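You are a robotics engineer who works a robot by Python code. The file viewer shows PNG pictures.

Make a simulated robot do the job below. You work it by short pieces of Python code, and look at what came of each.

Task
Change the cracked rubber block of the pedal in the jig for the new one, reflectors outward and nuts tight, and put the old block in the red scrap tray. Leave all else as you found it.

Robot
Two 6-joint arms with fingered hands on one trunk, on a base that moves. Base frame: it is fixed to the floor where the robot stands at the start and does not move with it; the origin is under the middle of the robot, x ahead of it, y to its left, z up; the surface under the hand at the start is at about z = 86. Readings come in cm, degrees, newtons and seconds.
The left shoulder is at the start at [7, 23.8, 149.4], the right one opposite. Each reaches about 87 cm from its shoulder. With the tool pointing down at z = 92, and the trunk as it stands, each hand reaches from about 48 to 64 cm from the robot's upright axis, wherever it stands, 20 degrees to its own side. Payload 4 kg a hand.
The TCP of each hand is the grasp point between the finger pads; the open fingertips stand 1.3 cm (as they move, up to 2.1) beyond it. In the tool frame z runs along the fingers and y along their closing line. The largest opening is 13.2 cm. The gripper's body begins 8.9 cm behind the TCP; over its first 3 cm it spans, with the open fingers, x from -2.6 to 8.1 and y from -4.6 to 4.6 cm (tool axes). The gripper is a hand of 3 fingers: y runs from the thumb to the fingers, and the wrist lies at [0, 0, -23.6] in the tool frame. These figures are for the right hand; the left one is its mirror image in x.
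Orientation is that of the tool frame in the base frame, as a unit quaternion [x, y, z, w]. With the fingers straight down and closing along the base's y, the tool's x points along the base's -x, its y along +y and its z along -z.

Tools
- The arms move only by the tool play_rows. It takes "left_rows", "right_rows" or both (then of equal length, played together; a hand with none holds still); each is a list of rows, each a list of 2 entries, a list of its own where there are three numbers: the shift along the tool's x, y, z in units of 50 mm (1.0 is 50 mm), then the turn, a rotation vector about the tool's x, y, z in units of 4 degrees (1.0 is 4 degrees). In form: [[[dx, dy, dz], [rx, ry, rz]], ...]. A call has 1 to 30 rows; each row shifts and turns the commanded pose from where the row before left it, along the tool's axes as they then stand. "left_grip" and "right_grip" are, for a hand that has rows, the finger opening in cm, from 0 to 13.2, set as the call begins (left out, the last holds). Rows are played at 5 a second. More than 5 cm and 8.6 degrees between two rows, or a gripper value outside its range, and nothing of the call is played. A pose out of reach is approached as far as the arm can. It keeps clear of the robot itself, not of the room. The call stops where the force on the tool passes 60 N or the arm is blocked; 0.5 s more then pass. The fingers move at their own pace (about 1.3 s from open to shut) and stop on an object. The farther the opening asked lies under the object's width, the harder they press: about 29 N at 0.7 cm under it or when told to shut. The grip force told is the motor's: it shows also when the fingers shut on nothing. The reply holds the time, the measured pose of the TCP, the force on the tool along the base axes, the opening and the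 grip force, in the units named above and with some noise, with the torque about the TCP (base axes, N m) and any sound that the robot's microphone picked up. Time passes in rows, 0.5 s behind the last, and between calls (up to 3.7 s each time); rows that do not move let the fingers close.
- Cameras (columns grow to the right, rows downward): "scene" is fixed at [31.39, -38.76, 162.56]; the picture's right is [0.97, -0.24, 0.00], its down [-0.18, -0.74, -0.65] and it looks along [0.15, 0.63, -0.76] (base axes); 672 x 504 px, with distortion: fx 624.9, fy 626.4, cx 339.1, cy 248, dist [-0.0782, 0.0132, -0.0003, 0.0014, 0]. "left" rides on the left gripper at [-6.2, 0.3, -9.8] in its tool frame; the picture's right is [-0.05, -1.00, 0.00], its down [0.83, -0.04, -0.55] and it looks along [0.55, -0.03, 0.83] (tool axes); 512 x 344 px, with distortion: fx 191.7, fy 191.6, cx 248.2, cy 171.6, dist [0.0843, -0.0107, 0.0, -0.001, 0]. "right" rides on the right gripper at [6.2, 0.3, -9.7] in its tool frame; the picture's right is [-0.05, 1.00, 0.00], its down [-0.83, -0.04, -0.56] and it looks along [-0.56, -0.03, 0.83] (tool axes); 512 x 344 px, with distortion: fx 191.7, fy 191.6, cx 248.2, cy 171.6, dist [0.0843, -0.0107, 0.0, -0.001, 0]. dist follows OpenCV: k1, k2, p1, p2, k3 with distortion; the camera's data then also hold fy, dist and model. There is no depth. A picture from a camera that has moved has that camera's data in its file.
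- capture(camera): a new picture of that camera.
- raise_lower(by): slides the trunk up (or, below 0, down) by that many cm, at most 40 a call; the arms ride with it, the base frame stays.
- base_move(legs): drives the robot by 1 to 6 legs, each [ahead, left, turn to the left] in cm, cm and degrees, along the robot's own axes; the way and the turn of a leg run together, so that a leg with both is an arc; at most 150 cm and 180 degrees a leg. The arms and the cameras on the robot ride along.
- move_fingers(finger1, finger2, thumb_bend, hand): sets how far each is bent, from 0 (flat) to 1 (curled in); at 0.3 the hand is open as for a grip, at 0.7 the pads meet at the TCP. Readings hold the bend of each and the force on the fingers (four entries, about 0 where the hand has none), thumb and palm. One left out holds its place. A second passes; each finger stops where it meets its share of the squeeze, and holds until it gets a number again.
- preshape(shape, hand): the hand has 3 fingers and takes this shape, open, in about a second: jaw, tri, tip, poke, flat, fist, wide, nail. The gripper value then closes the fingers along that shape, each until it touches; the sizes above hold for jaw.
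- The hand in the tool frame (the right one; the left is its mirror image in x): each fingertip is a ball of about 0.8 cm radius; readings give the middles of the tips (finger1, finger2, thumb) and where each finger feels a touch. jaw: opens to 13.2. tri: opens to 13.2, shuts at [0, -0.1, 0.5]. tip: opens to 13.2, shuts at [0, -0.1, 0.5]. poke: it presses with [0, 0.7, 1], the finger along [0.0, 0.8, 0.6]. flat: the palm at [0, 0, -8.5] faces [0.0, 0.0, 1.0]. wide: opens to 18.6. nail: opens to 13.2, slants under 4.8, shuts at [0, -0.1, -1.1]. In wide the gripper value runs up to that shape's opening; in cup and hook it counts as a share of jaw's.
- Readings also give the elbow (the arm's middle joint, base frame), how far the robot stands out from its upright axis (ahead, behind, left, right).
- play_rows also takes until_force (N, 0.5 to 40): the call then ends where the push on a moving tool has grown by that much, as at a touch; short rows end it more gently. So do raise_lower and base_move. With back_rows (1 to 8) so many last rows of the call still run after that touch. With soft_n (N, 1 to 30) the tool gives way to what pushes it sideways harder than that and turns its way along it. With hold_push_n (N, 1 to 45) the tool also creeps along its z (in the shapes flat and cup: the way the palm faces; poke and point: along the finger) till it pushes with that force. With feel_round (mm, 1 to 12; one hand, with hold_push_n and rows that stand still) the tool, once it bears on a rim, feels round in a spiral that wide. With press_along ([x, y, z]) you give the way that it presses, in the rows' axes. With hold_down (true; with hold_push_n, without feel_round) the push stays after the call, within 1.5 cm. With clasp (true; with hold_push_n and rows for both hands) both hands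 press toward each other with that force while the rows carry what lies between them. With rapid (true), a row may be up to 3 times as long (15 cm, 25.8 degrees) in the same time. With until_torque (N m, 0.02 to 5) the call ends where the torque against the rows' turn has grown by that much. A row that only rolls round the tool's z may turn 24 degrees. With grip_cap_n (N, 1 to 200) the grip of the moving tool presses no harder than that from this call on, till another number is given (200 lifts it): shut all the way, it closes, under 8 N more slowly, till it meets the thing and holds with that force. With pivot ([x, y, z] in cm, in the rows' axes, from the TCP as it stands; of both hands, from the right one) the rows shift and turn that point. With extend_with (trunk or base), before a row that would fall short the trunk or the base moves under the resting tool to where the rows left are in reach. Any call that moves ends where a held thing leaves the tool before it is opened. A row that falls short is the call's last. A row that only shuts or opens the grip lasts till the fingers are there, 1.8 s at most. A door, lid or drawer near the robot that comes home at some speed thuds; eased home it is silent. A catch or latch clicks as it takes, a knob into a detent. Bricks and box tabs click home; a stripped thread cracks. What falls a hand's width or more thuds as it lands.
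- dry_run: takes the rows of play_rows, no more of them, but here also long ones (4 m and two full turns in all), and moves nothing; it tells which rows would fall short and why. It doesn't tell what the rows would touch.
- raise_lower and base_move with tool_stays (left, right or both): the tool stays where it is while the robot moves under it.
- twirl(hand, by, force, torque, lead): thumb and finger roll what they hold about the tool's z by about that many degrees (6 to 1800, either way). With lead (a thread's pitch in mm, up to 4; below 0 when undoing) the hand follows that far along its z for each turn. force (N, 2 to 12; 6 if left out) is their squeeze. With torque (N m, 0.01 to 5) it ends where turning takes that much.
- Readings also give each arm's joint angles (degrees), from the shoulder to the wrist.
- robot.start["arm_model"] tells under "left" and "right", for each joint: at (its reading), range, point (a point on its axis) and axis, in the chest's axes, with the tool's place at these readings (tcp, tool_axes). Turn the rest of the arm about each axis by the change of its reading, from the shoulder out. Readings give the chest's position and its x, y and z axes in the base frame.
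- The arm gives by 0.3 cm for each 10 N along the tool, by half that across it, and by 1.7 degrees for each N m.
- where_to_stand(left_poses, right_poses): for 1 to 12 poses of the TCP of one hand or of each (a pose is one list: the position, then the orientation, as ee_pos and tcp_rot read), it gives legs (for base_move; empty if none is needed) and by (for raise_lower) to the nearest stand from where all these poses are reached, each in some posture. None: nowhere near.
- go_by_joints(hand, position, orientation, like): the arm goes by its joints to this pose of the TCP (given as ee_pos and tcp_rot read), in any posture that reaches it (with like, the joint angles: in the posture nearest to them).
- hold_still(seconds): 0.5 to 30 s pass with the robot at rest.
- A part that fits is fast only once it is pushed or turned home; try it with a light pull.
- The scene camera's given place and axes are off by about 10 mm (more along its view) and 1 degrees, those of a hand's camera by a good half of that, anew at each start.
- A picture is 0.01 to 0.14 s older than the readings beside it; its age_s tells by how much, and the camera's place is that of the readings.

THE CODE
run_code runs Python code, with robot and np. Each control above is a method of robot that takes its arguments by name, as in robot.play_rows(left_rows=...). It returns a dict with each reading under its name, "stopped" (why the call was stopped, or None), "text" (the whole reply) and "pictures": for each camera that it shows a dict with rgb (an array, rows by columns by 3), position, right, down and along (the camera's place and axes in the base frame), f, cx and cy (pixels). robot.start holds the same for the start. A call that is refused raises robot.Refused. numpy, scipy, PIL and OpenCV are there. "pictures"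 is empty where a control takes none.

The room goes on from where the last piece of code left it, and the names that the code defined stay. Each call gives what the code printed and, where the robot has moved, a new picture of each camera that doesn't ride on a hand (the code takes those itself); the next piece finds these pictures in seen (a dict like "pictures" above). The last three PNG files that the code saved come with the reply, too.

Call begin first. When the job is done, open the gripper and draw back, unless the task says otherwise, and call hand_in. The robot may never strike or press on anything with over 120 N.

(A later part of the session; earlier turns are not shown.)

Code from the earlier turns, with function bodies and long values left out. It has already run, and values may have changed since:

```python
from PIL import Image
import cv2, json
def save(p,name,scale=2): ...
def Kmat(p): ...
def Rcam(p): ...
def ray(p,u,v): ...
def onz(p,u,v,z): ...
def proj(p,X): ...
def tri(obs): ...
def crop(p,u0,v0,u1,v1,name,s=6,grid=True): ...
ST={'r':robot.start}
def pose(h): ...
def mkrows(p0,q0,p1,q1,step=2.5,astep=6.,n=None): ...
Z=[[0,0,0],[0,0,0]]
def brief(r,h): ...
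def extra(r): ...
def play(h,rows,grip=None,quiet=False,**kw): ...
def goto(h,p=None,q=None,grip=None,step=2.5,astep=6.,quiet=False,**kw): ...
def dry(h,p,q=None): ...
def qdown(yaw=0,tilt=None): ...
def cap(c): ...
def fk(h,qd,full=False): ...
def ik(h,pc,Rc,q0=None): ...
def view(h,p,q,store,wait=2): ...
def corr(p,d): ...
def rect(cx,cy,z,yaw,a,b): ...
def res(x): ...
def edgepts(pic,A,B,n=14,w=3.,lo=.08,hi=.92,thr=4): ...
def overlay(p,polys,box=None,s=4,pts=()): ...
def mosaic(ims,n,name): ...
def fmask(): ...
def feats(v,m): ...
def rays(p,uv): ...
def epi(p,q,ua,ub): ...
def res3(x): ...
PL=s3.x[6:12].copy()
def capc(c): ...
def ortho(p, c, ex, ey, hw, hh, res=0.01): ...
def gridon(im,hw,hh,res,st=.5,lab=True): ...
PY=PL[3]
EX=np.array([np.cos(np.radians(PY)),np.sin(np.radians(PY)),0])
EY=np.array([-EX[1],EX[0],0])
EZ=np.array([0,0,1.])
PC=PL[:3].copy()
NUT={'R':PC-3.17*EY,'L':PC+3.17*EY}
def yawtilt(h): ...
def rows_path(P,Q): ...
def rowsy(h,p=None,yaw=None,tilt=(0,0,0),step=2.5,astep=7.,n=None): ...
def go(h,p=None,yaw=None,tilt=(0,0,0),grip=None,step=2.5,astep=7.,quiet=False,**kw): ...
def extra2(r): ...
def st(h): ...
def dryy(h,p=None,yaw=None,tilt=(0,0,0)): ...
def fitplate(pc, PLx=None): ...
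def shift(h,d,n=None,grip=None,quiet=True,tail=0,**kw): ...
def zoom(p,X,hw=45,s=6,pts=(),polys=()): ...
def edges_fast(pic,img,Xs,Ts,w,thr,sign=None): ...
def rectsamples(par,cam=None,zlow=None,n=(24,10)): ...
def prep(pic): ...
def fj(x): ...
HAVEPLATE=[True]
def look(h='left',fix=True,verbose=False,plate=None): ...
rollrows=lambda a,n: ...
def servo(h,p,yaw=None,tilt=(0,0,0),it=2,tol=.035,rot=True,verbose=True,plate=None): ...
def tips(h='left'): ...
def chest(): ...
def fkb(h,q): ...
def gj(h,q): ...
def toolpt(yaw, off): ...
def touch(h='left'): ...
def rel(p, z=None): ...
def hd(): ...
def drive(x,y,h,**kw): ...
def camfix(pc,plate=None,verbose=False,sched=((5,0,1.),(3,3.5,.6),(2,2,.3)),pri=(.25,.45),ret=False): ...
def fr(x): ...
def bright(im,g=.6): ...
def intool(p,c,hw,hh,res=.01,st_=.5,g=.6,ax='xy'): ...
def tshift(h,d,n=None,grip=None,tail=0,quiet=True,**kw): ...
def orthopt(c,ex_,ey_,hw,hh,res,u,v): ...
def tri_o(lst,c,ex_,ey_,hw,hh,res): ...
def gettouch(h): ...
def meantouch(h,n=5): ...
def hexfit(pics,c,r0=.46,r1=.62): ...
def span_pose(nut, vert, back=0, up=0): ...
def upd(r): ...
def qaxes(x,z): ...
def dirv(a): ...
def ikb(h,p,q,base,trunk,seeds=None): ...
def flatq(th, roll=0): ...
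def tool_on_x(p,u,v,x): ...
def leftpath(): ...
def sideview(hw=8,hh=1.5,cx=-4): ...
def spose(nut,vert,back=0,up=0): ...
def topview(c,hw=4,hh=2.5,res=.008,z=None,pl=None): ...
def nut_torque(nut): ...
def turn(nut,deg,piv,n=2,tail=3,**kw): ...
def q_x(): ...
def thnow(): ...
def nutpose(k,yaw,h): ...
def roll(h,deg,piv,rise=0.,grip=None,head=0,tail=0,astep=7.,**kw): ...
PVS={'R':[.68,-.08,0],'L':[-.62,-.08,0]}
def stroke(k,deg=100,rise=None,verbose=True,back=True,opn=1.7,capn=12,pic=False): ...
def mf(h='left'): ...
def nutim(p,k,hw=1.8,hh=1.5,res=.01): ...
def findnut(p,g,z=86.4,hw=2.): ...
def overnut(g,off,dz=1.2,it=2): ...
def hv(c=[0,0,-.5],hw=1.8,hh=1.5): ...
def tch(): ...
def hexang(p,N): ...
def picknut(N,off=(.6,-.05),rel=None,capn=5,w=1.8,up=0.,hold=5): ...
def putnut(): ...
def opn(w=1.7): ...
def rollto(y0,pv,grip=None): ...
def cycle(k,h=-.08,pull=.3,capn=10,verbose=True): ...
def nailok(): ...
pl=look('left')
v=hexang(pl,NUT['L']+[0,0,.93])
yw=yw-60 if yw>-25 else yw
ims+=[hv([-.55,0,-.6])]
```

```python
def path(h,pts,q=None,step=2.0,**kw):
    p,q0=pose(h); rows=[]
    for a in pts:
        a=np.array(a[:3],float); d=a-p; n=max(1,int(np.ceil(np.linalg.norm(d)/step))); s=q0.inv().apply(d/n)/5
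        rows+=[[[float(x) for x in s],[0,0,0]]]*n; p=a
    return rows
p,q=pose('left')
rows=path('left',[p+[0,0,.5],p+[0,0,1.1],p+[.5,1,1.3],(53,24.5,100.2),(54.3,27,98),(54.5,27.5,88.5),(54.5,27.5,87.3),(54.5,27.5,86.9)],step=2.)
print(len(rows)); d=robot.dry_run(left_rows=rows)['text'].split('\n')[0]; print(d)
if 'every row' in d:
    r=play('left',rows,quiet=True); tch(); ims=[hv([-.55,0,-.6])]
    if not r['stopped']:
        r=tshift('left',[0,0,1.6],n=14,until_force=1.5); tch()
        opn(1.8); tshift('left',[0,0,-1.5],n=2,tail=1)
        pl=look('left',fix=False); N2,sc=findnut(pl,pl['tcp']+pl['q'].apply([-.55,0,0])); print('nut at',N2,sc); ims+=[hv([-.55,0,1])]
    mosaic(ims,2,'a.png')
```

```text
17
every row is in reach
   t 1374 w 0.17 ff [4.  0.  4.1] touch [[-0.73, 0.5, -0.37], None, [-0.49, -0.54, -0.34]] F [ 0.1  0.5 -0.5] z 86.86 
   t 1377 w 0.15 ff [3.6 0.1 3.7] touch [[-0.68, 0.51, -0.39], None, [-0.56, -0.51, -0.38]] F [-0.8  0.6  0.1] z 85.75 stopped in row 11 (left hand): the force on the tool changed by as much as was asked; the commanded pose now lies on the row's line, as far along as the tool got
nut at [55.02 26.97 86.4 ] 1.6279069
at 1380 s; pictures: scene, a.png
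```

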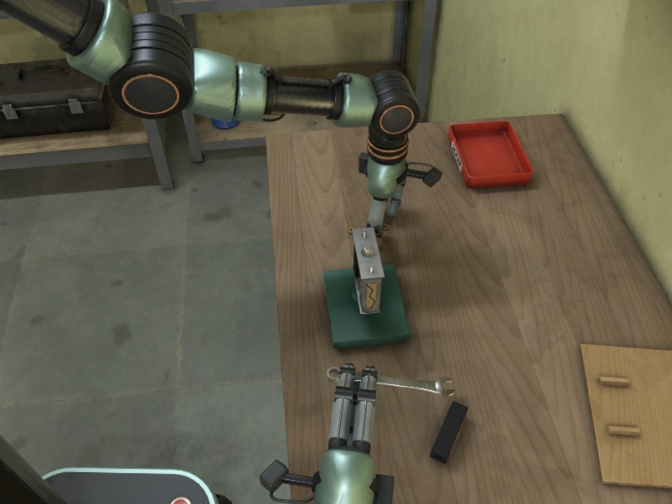

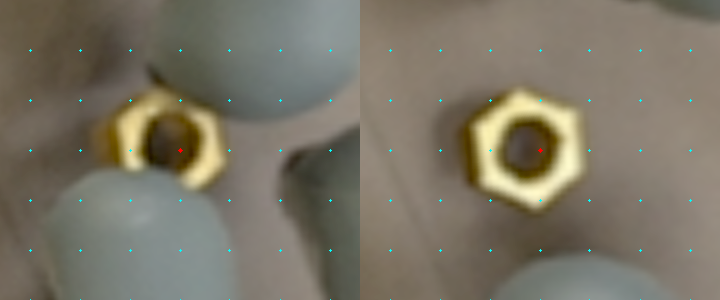

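```python
p,q=pose('left'); go('left',[p[0],p[1],102],quiet=True)
go('left',PC+[0,0,3.0],-96,grip=4.2)
pf=look('left',verbose=True); print(pf['tcp'])
save(pf,'a.png',2)
a,_=topview(PC,3,5.2,.012,z=PL[2],pl=pf); Image.fromarray(a).save('b.png')
pr=look('right',fix=False); save(pr,'c.png',2); print(PL,PC)
```

```text
left t 1384.9 pos [47.51, 11.94, 101.6] yaw -95.8 tilt [-0.2  0. ] F [0.8, 0.1, -0.3] T [0.01, 0.03, 0.01] w 4.06 g 0.1 
camfix [-0.06 -0.12  0.04 -0.12  0.02  0.11] jig 95 / 96 plate 83 / 84
[ 47.59  11.8  101.69]
[47.58 11.94 98.74 -6.14  1.54  4.49] [47.58 11.94 98.74]
at 1385 s; pictures: scene, a.png, b.png, c.png
```

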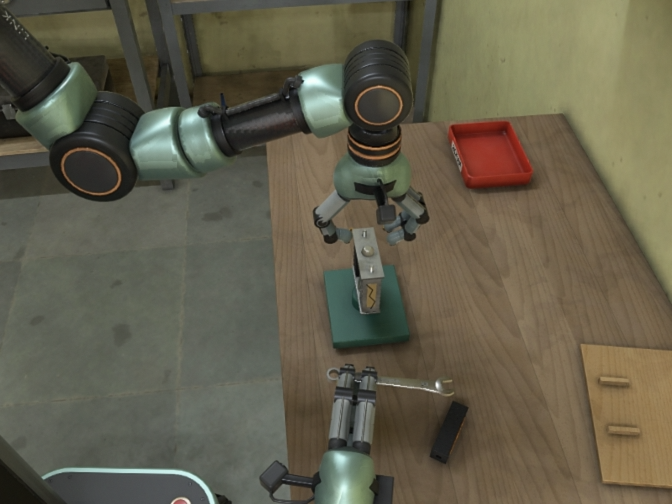

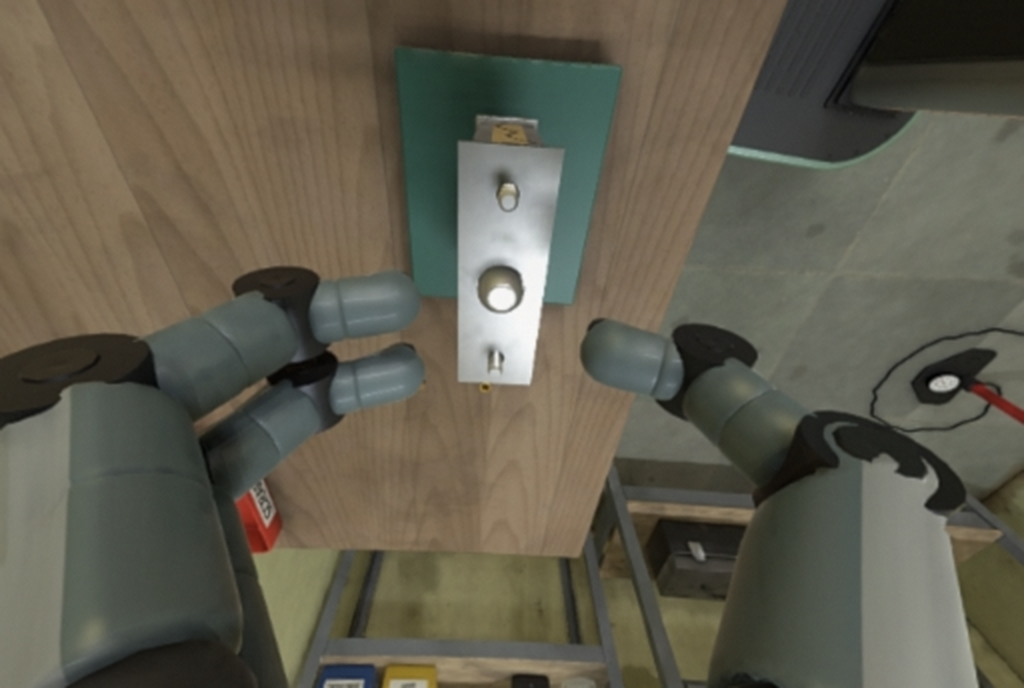

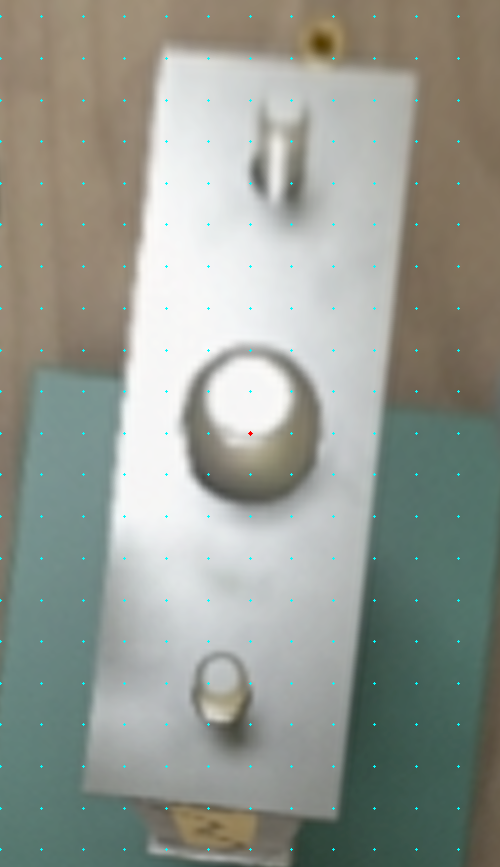

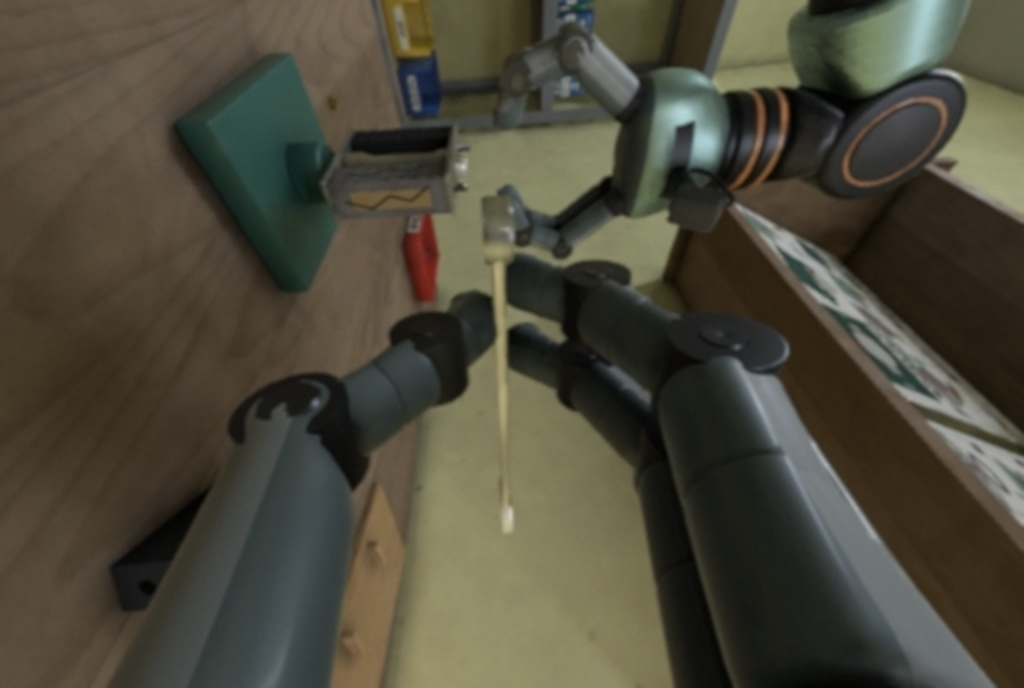

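```python
tips(); opn(3.3); tips(); opn(2.6); tips(); opn(4.1); tips()
pr=look('right',fix=False)
c=PC-EY*4.49
im=gridon(bright(ortho(pr,c+[0,0,-.2],EX,EZ,3,2,.008),.7),3,2,.008); 
im2=gridon(bright(ortho(pr,PC-EX*1.54+[0,0,-3],-EY,EZ,6,5,.015),.7),6,5,.015,st=1)
Image.fromarray(im).save('a.png'); Image.fromarray(im2).save('b.png')
```

```text
tips [[-1.28, 2.87, -1.1], [1.21, 2.9, -0.99], [-0.03, -3.13, -1.2]] ff [0.0, 0.0, 0.1, 0.0, 0.0, 0.0] w 4.06 g 0.1 F [0.8, 0.1, -0.3] T [0.01, 0.03, 0.01]
   tips [[-1.18, 2.51, -1.1], [1.17, 2.39, -1.11], [-0.01, -2.6, -1.23]] ff [0.0, 0.0, 0.1, 0.1, 0.1, 0.0] w 3.39 g 0.0 F [-0.13, -0.21, -0.26] T [-0.02, -0.01, 0.0]
   tips [[-1.22, 2.09, -1.18], [1.19, 2.15, -1.0], [0.05, -2.16, -1.14]] ff [0.0, 0.1, 0.1, 0.1, 0.0, 0.0] w 2.56 g 0.0 F [-0.06, 0.12, -0.09] T [-0.01, 0.02, -0.01]
   tips [[-1.17, 2.81, -1.13], [1.15, 2.7, -1.03], [0.02, -2.95, -1.07]] ff [0.1, 0.1, 0.1, 0.0, 0.0, 0.1] w 3.85 g 0.1 F [0.13, 0.17, -0.14] T [0.02, 0.01, 0.02]
at 1390 s; pictures: scene, a.png, b.png
```

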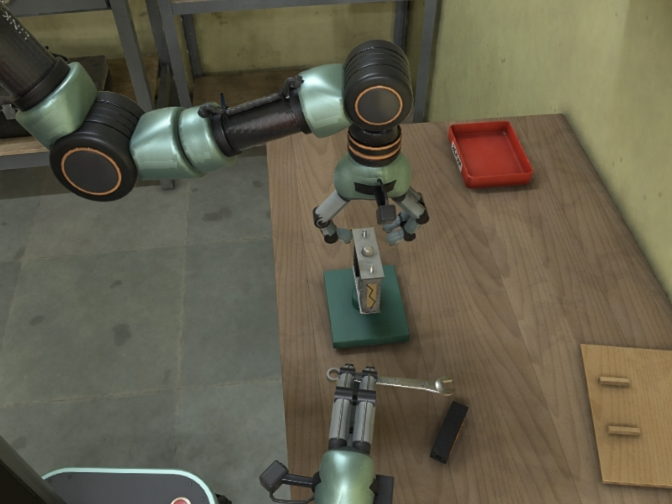

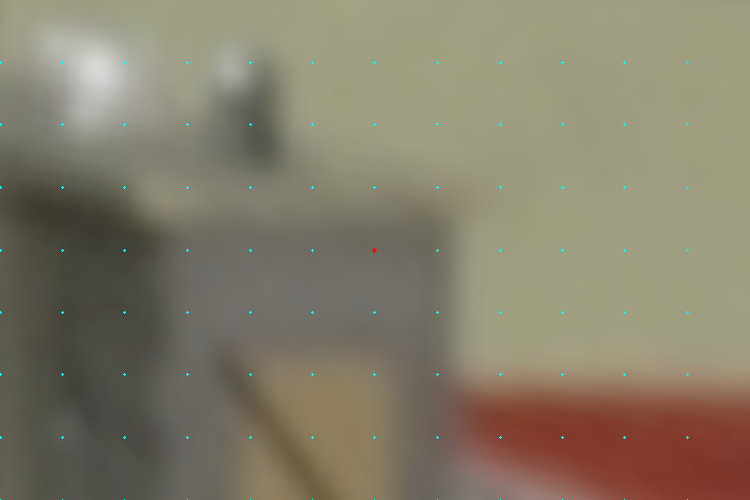

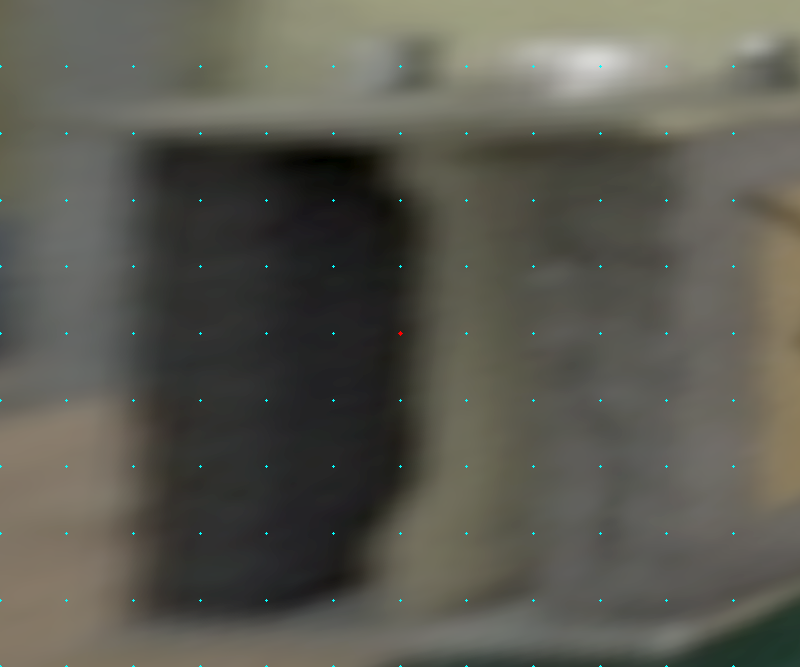

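```python
YP=PY-90
pf=servo('left',PC+[0,0,1.3]-qdown(YP).apply([0,-.07,0]),YP)
pf=servo('left',PC+[0,0,-.55]-qdown(YP).apply([0,-.07,0]),YP)
def pv(hw=5.2,hh=3,z=-.55,res=.012): return intool(look('left',fix=False),[0,0,z],hw,hh,res,st_=1)
ims=[pv()]
r=play('left',[Z]*10,0,quiet=True,grip_cap_n=6); tch(); tips(); ims+=[pv()]
r=tshift('left',[0,0,-.4],n=2,tail=3); tch(); ims+=[pv()]
r=upd(robot.hold_still(seconds=5)); tch(); ims+=[pv()]
mosaic(ims,2,'a.png'); pr=look('right',fix=False); Image.fromarray(gridon(bright(ortho(pr,PC-EY*4.49+[0,0,0],EX,EZ,5,3,.012),.7),5,3,.012)).save('b.png')
```

```text
servo err [-0.04 -0.01 -0.07] [-0.11  0.14  0.13]
servo err [-0.01 -0.03  0.06] [-0.18  0.17  0.14]
   t 1395 w 2.51 ff [1.8 1.8 3.5] touch [[-1.11, 1.34, -0.67], [1.17, 1.33, -0.69], [0.0, -1.58, -0.77]] F [0.44 0.18 1.54] z 98.33 
   tips [[-1.23, 1.96, -1.14], [1.23, 1.81, -1.11], [0.0, -2.18, -1.29]] ff [1.8, 1.8, 0.1, 0.0, 3.5, 0.0] w 2.51 g 4.8 F [0.44, 0.18, 1.54] T [0.0, 0.03, -0.01]
   t 1396 w 2.41 ff [1.9 2.7 5.3] touch [[-1.09, 1.38, -0.41], [1.14, 1.45, -0.43], [0.13, -1.63, -0.59]] F [ 0.51  0.3  -0.47] z 98.52 
   t 1401 w 2.41 ff [1.8 2.8 5.5] touch [[-1.13, 1.45, -0.39], [1.19, 1.41, -0.41], [0.1, -1.64, -0.63]] F [ 0.45 -0.19 -0.5 ] z 98.52
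at 1401 s; pictures: scene, a.png, b.png
```

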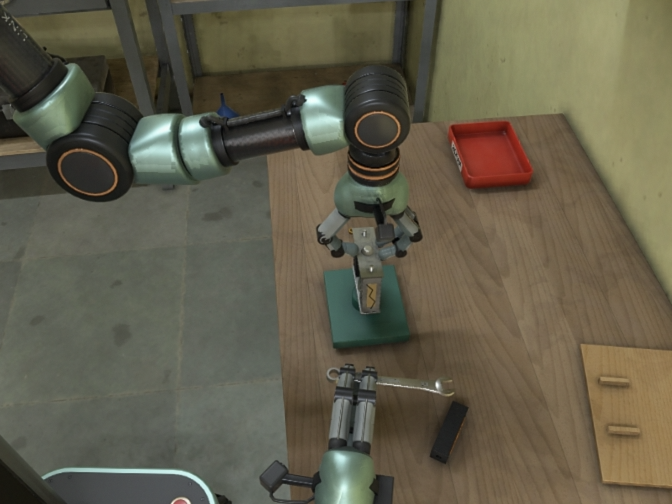

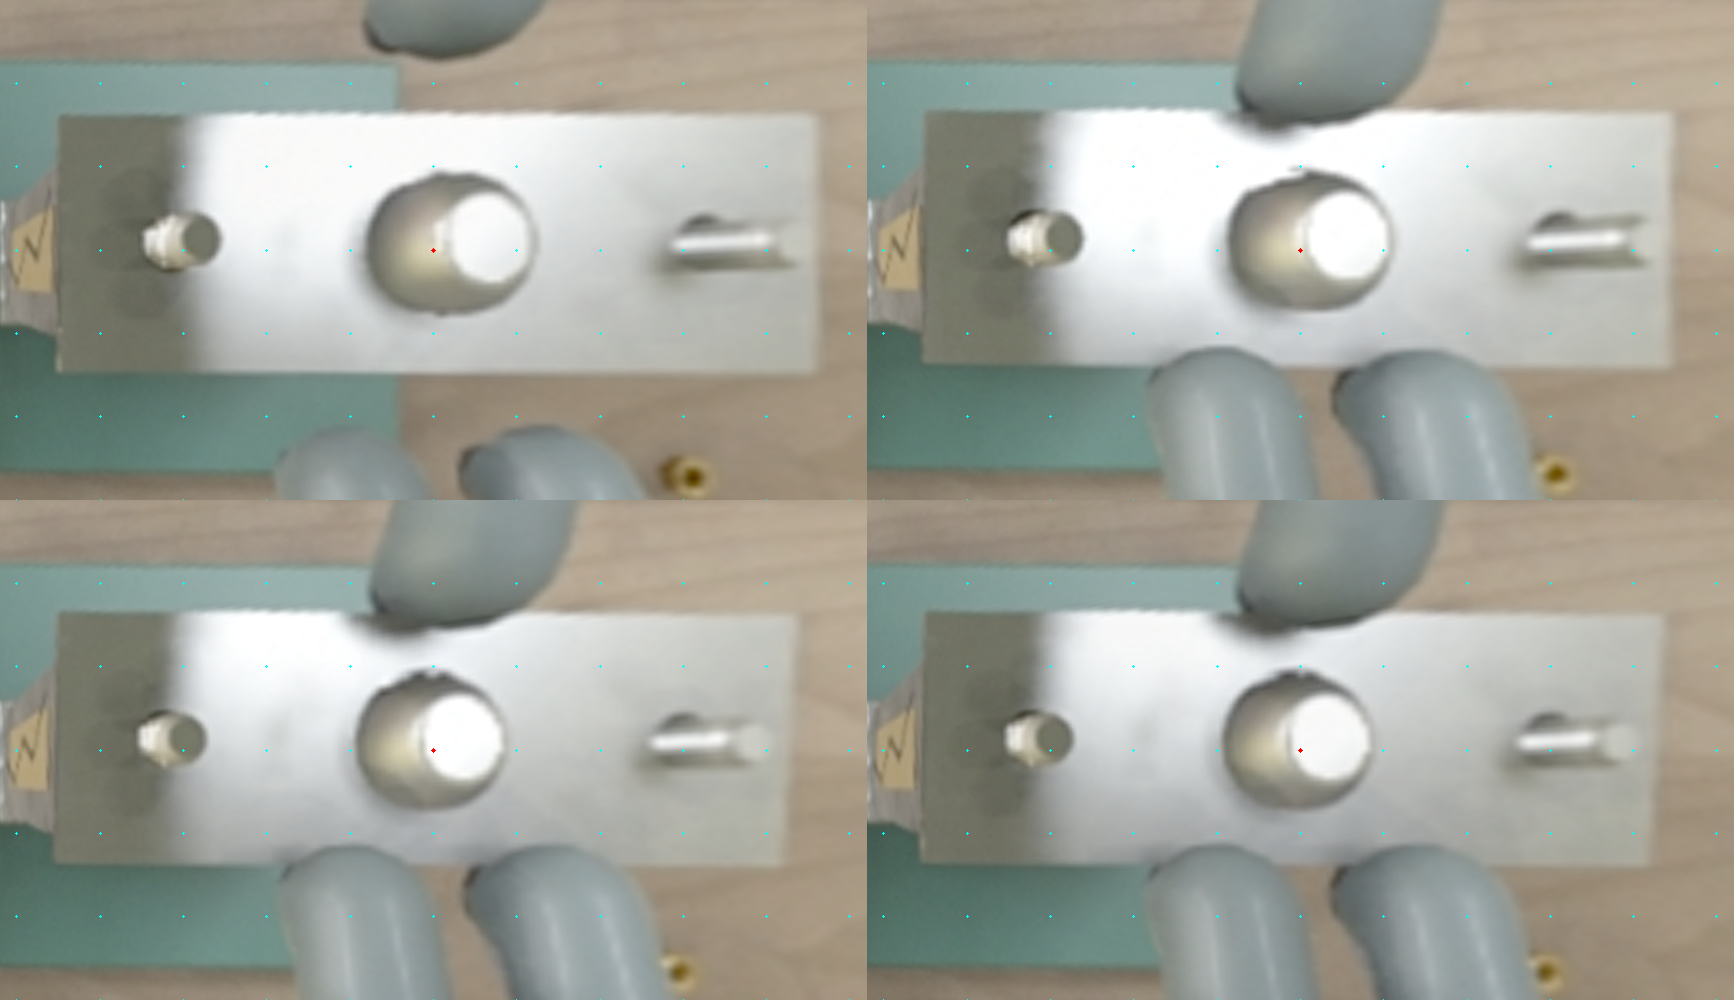

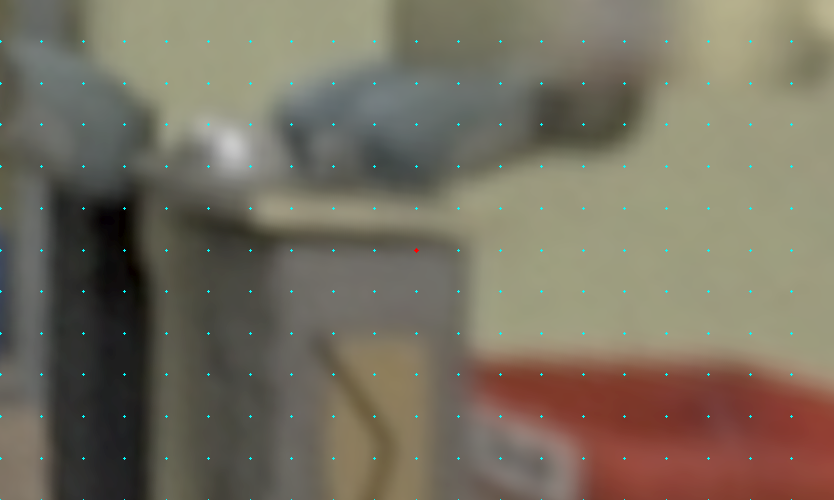

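```python
HAVEPLATE[0]=False
ims=[]
for i in range(3):
    r=tshift('left',[0,0,-.4],n=2,tail=3); tch(); ims+=[pv()]
    if mf()[2]<-3: break
r=upd(robot.hold_still(seconds=4)); tch(); ims+=[pv()]
mosaic(ims,2,'a.png'); pr=look('right',fix=False); Image.fromarray(gridon(bright(ortho(pr,PC-EY*4.49+[0,0,0],EX,EZ,5,3,.012),.7),5,3,.012)).save('b.png')
```

```text
t 1402 w 2.27 ff [2.4 3.  7.7] touch [[-1.07, 1.35, -0.37], [1.01, 1.3, -0.46], [0.03, -1.66, -0.53]] F [ 1.23  0.01 -0.58] z 99.06 
   t 1403 w 2.25 ff [2.7 3.5 7.4] touch [[-1.14, 1.41, -0.38], [1.13, 1.42, -0.24], [-0.01, -1.58, -0.53]] F [ 2.47  0.08 -0.97] z 99.46 
   t 1404 w 2.19 ff [2.2 2.7 8.5] touch [[-1.09, 1.3, -0.34], [1.11, 1.31, -0.29], [-0.01, -1.65, -0.33]] F [-0.05  0.11 -0.56] z 99.74 
   t 1408 w 2.20 ff [2.2 3.1 8.3] touch [[-1.15, 1.34, -0.27], [1.1, 1.35, -0.29], [-0.09, -1.74, -0.53]] F [-0.02  0.18 -0.35] z 99.76
at 1408 s; pictures: scene, a.png, b.png
```

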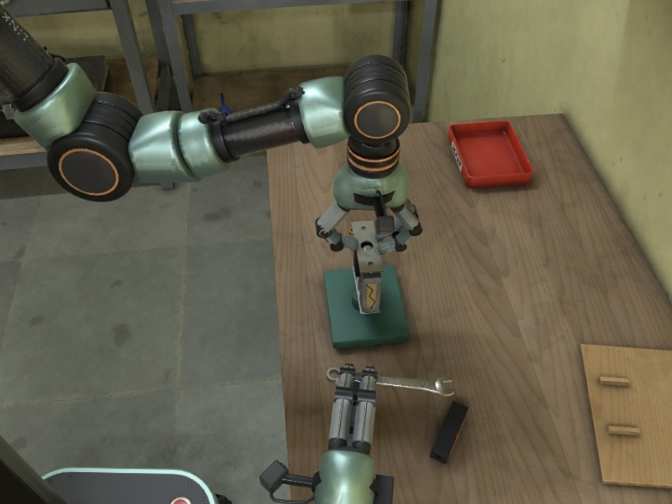

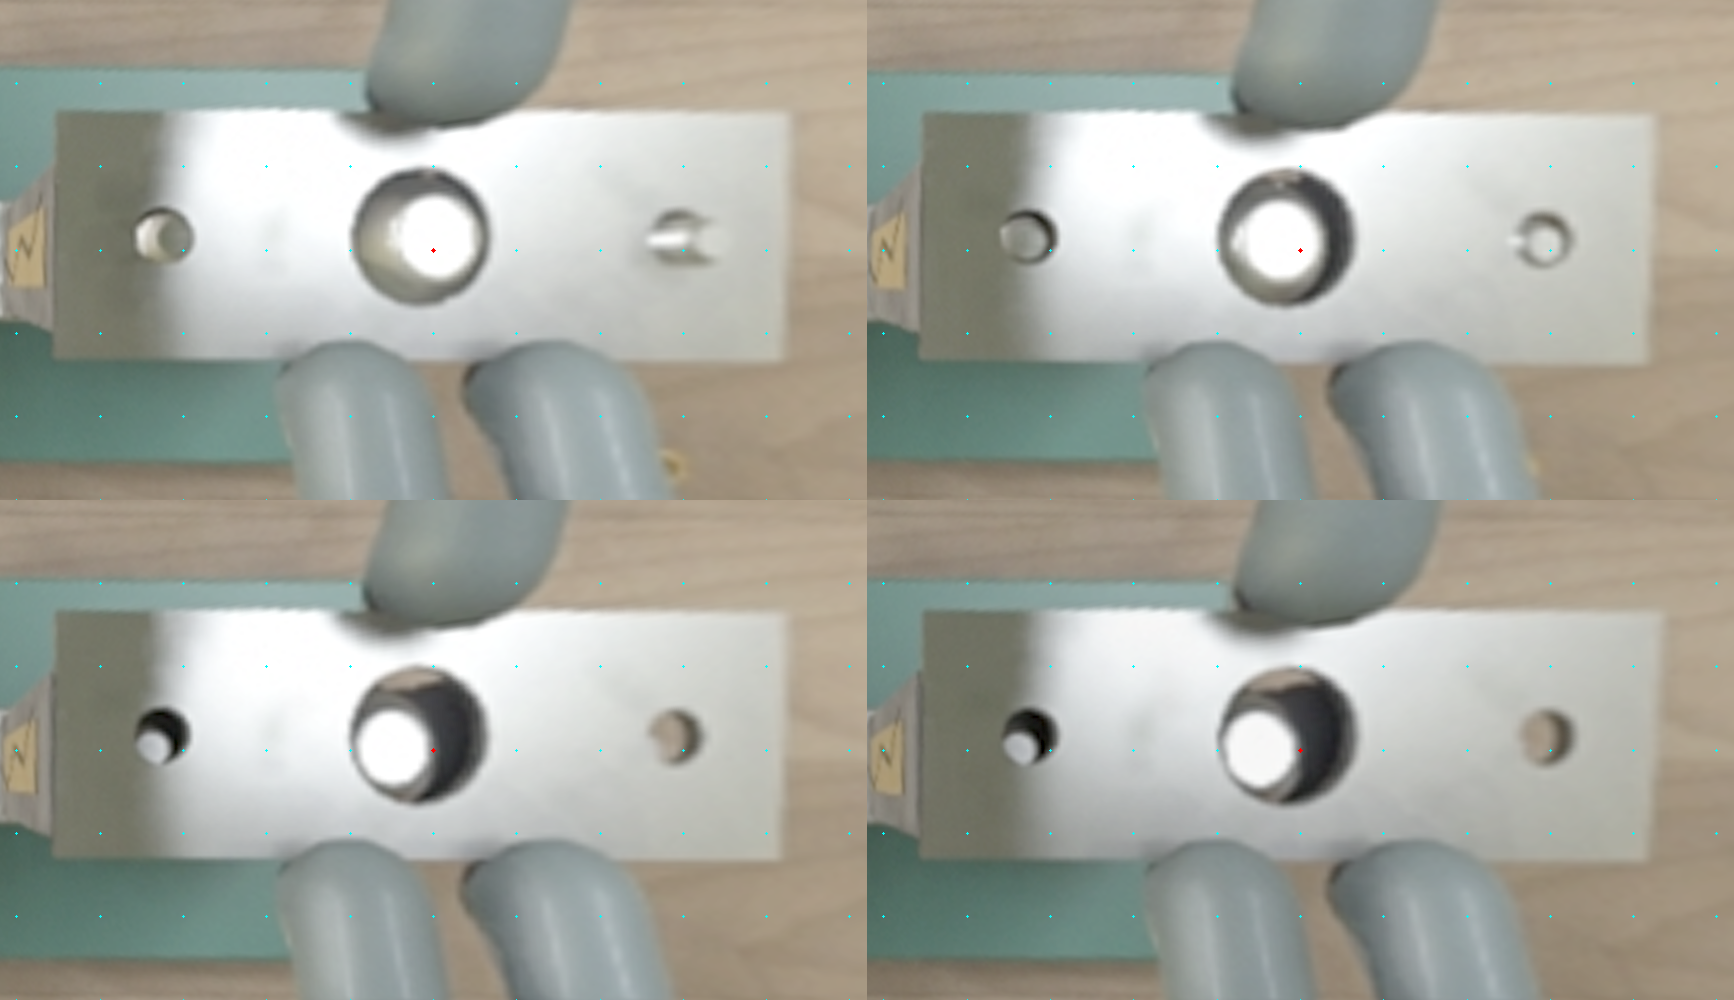

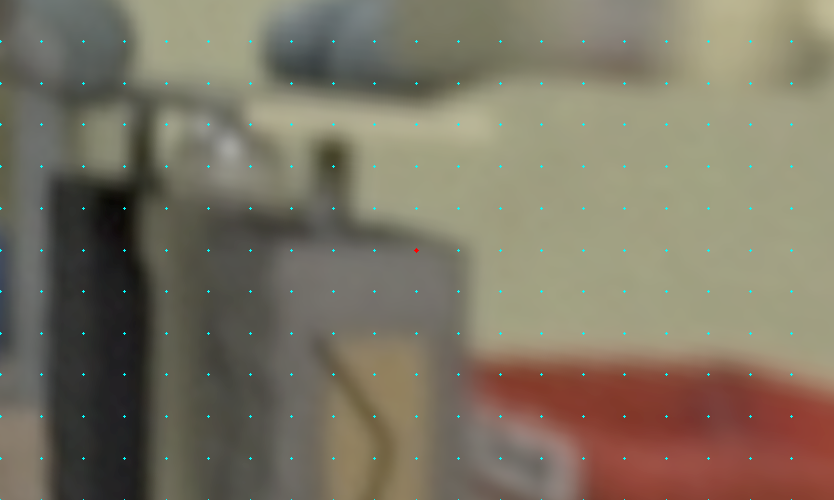

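```python
p,q=pose('left')
for T in [(49,37),(48,36),(47,36)]:
    rows=path('left',[p+[0,0,1.0],(48.5,27,100.5),(T[0],T[1],95),(T[0],T[1],88.5),(T[0],T[1],86.8)],step=2.)
    d=robot.dry_run(left_rows=rows+path('left',[p+[0,0,-1.3]]))['text'].split('\n')[0]; print(T,len(rows),d)
    if 'every row' in d: break
if 'every row' in d:
    r=play('left',rows,quiet=True); tch(); ims=[pv()]
    if not r['stopped']:
        r=tshift('left',[0,0,1.6],n=14,until_force=1.5); tch()
        opn(4.0); tshift('left',[0,0,-2.5],n=3,tail=1); ims+=[pv(z=2.0)]
    mosaic(ims,2,'a.png'); print(pose('left')[0])
```

```text
(49, 37) 20 every row is in reach
   t 1413 w 2.20 ff [ 2.2  2.8 10.7] touch [[-1.19, 1.27, -0.38], [1.12, 1.31, -0.32], [0.02, -1.74, -0.54]] F [ 0.6 -0.6 -0.7] z 86.96 
   t 1416 w 2.20 ff [ 2.5  2.5 10.3] touch [[-1.16, 1.26, -0.35], [1.19, 1.3, -0.28], [-0.04, -1.75, -0.52]] F [ 0.  -1.2  1.5] z 85.64 stopped in row 13 (left hand): the force on the tool changed by as much as was asked; the commanded pose now lies on the row's line, as far along as the tool got
[49.03 36.92 88.27]
at 1419 s; pictures: scene, a.png
```

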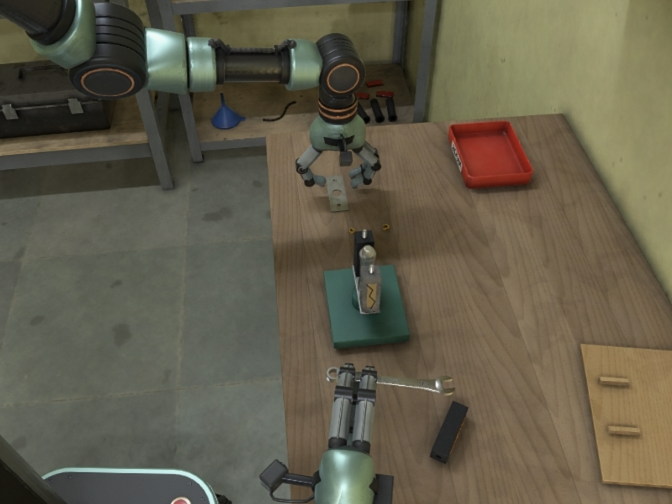

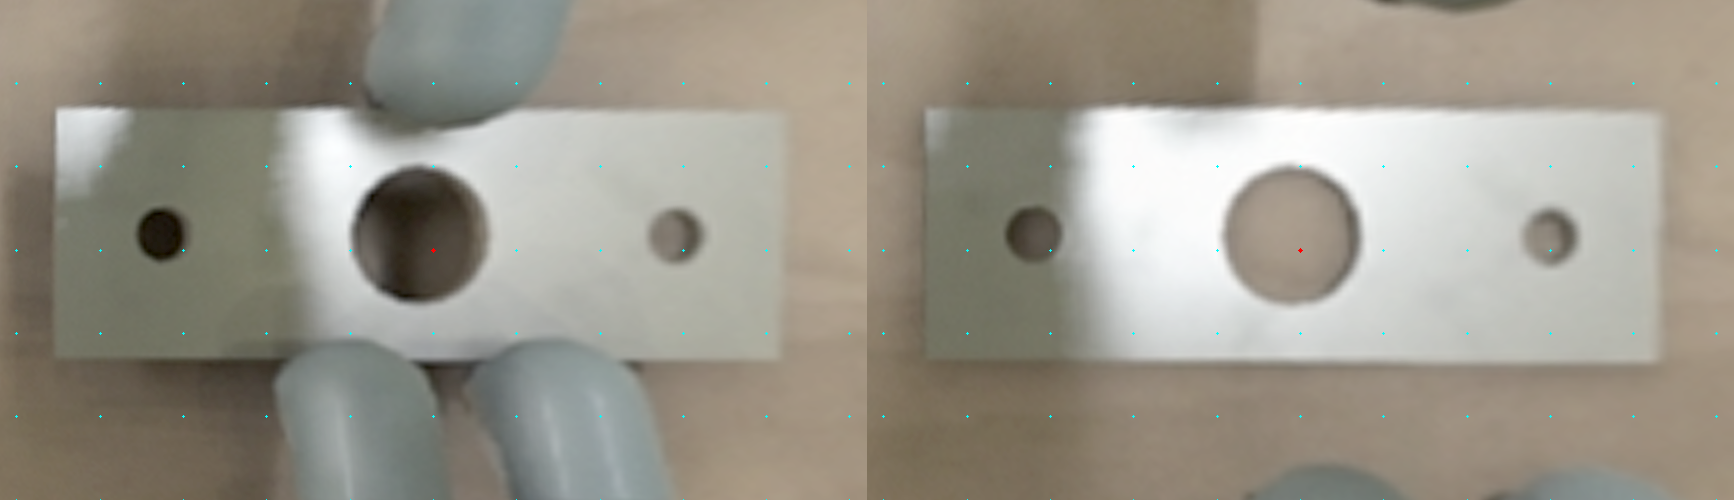

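```python
PLATEPARK=np.array([49.03,36.92,86.25])
p,q=pose('left'); go('left',[p[0],p[1]-2,104],quiet=True)
r=upd(robot.preshape(shape='jaw',hand='left'))
go('left',PC+[0,0,5.0],-96,grip=6)
pf=look('left',verbose=True); print(pf['tcp'])
save(pf,'a.png',2)
Image.fromarray(gridon(bright(ortho(pf,[PC[0],PC[1],98.48],EY,-EX,5.5,2.5,.008),.7),5.5,2.5,.008)).save('b.png')
```

```text
left t 1425.1 pos [47.54, 12.04, 103.83] yaw -96.3 tilt [0.2 0.2] F [0.3, 0.8, 0.7] T [0.03, 0.01, -0.01] w 5.93 g 0.1 
camfix [ 0.03 -0.02  0.12  0.12  0.01  0.01] jig 99 / 104 plate 0 / 0
[ 47.66  11.88 103.75]
at 1425 s; pictures: scene, a.png, b.png
```

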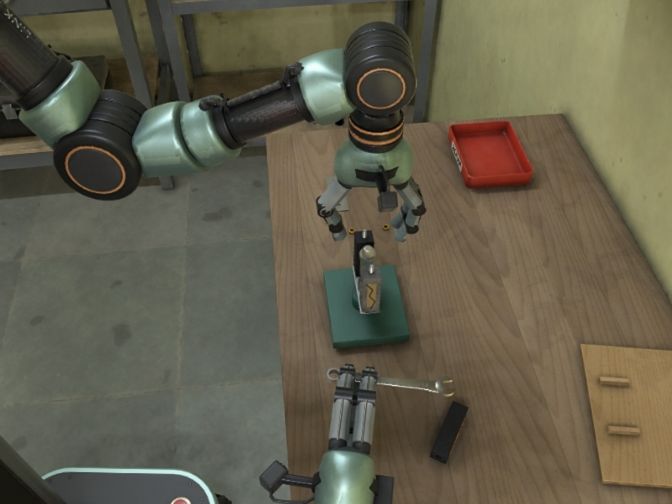

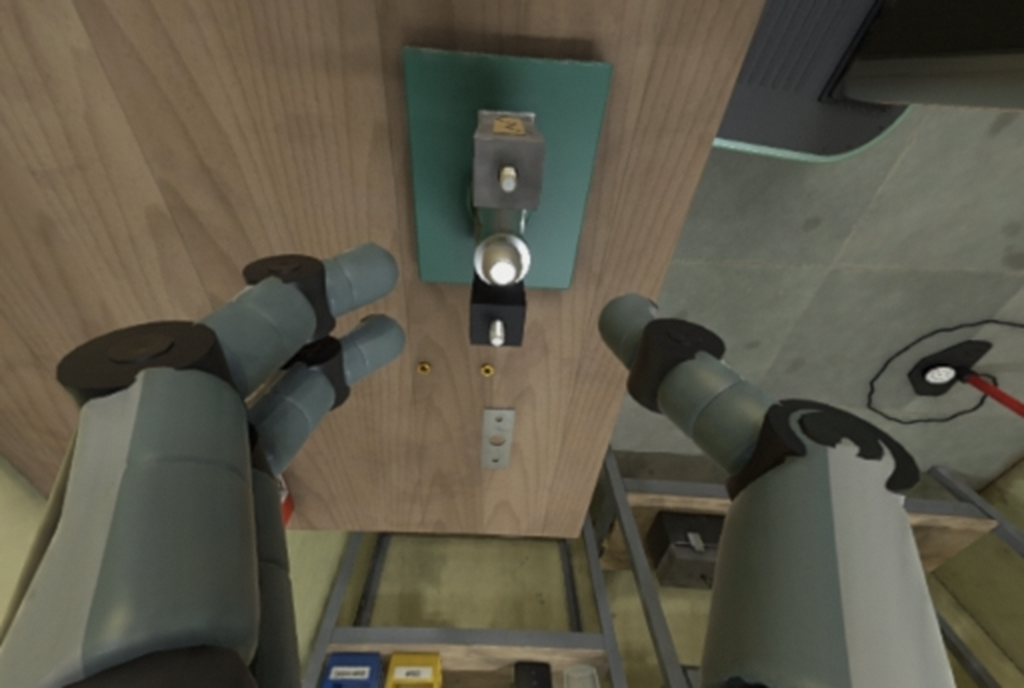

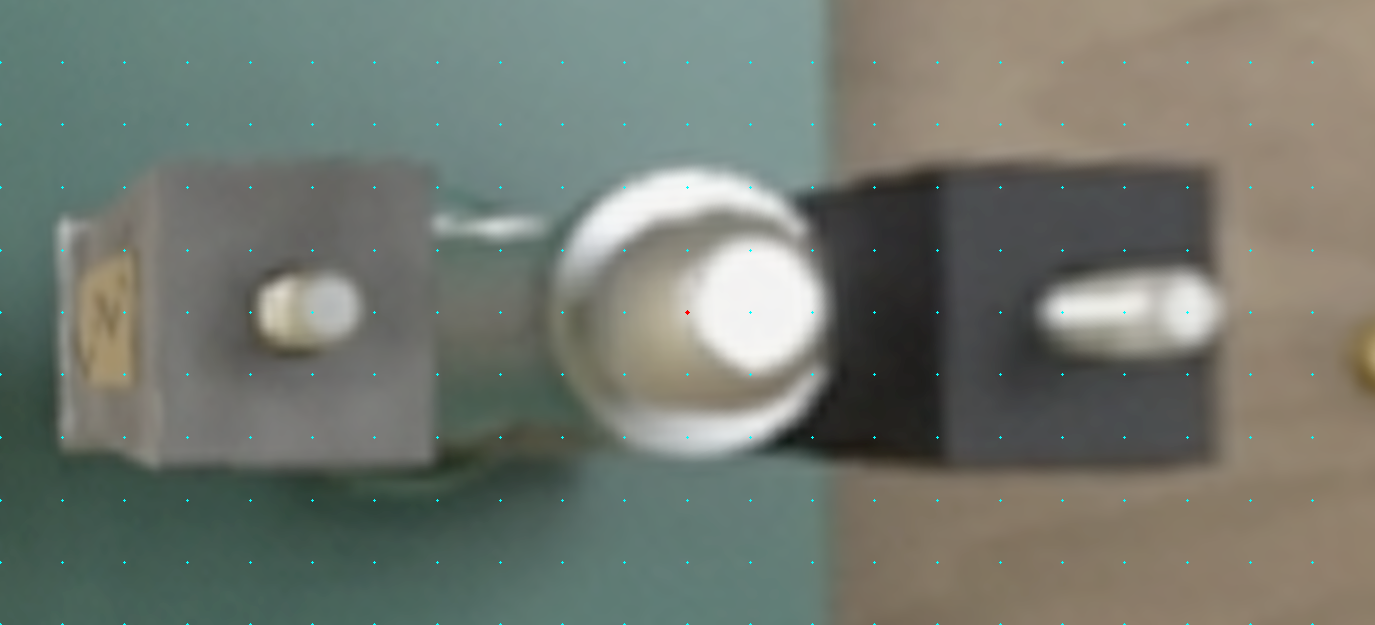

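```python
STUD={'R':PC-EY*3.125,'L':PC+EY*3.125}; print(STUD,NUT)
al=np.radians(50); qO=qaxes(EY*np.cos(al)-EZ*np.sin(al),-EY*np.sin(al)-EZ*np.cos(al)); print(qO.as_matrix())
G=np.array([STUD['R'][0],STUD['R'][1],96.6]); TO=G-qO.apply([0,-.05,.5])
p,q=pose('left')
rows=mkrows(p,q,TO+[0,0,8],qO,2,5)+mkrows(TO+[0,0,8],qO,TO,qO,2)+mkrows(TO,qO,TO+[0,0,11],qO,3)
print(robot.dry_run(left_rows=rows)['text'].split('\n')[0])
```

```text
{'R': array([47.24,  8.83, 98.74]), 'L': array([47.91, 15.05, 98.74])} {'R': array([47.26,  8.82, 98.74]), 'L': array([47.94, 15.04, 98.74])}
[[ 0.07  0.99 -0.08]
 [ 0.64 -0.11 -0.76]
 [-0.77 -0.   -0.64]]
every row is in reach
at 1425 s; pictures: scene
```

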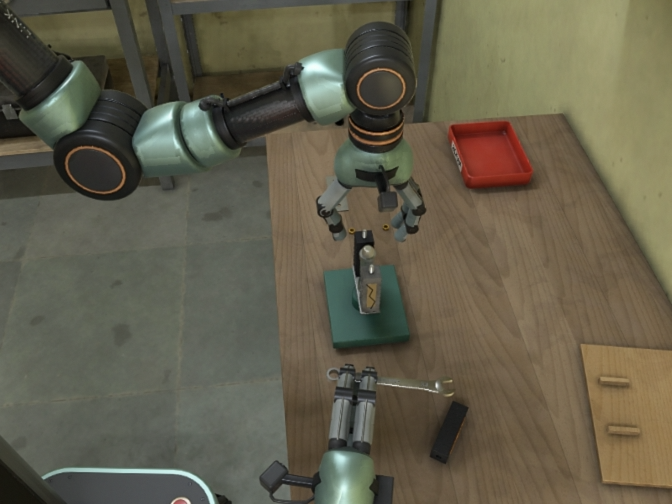

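```python
def servoq(h,p,q,it=2,tol=.04,verbose=True,**kw):
    for i in range(it+1):
        pf=look(h); e=np.array(p)-pf['tcp']; er=(pf['q'].inv()*q).as_rotvec(degrees=True)
        qt=pf['q'] if np.linalg.norm(er)<.45 else q
        if (np.linalg.norm(e)<tol*1.7 and qt is pf['q']) or i==it: break
        r=play(h,mkrows(pf['tcp'],pf['q'],p,qt,step=.8,astep=4)+[Z],quiet=True,**kw)
        if r['stopped']: print(r['stopped']); pf=look(h); break
    if verbose: print('servo err',e,er)
    return pf
goto('left',TO+[0,0,8],qO,grip=5.5,step=2,astep=5,quiet=True)
pf=servoq('left',TO+[0,0,5],qO); save(pf,'a.png',2)
r=shift('left',[0,0,-5],n=8,until_force=4,tail=1); print(r['stopped'])
pf=servoq('left',TO,qO,until_force=4); save(pf,'b.png',2)
pr=look('right',fix=False); save(pr,'c.png',2)
```

```text
servo err [ 0.   -0.01  0.05] [ 0.27 -0.05  0.08]
None
servo err [-0.02  0.02 -0.01] [ 0.26 -0.19  0.16]
at 1434 s; pictures: scene, a.png, b.png, c.png
```

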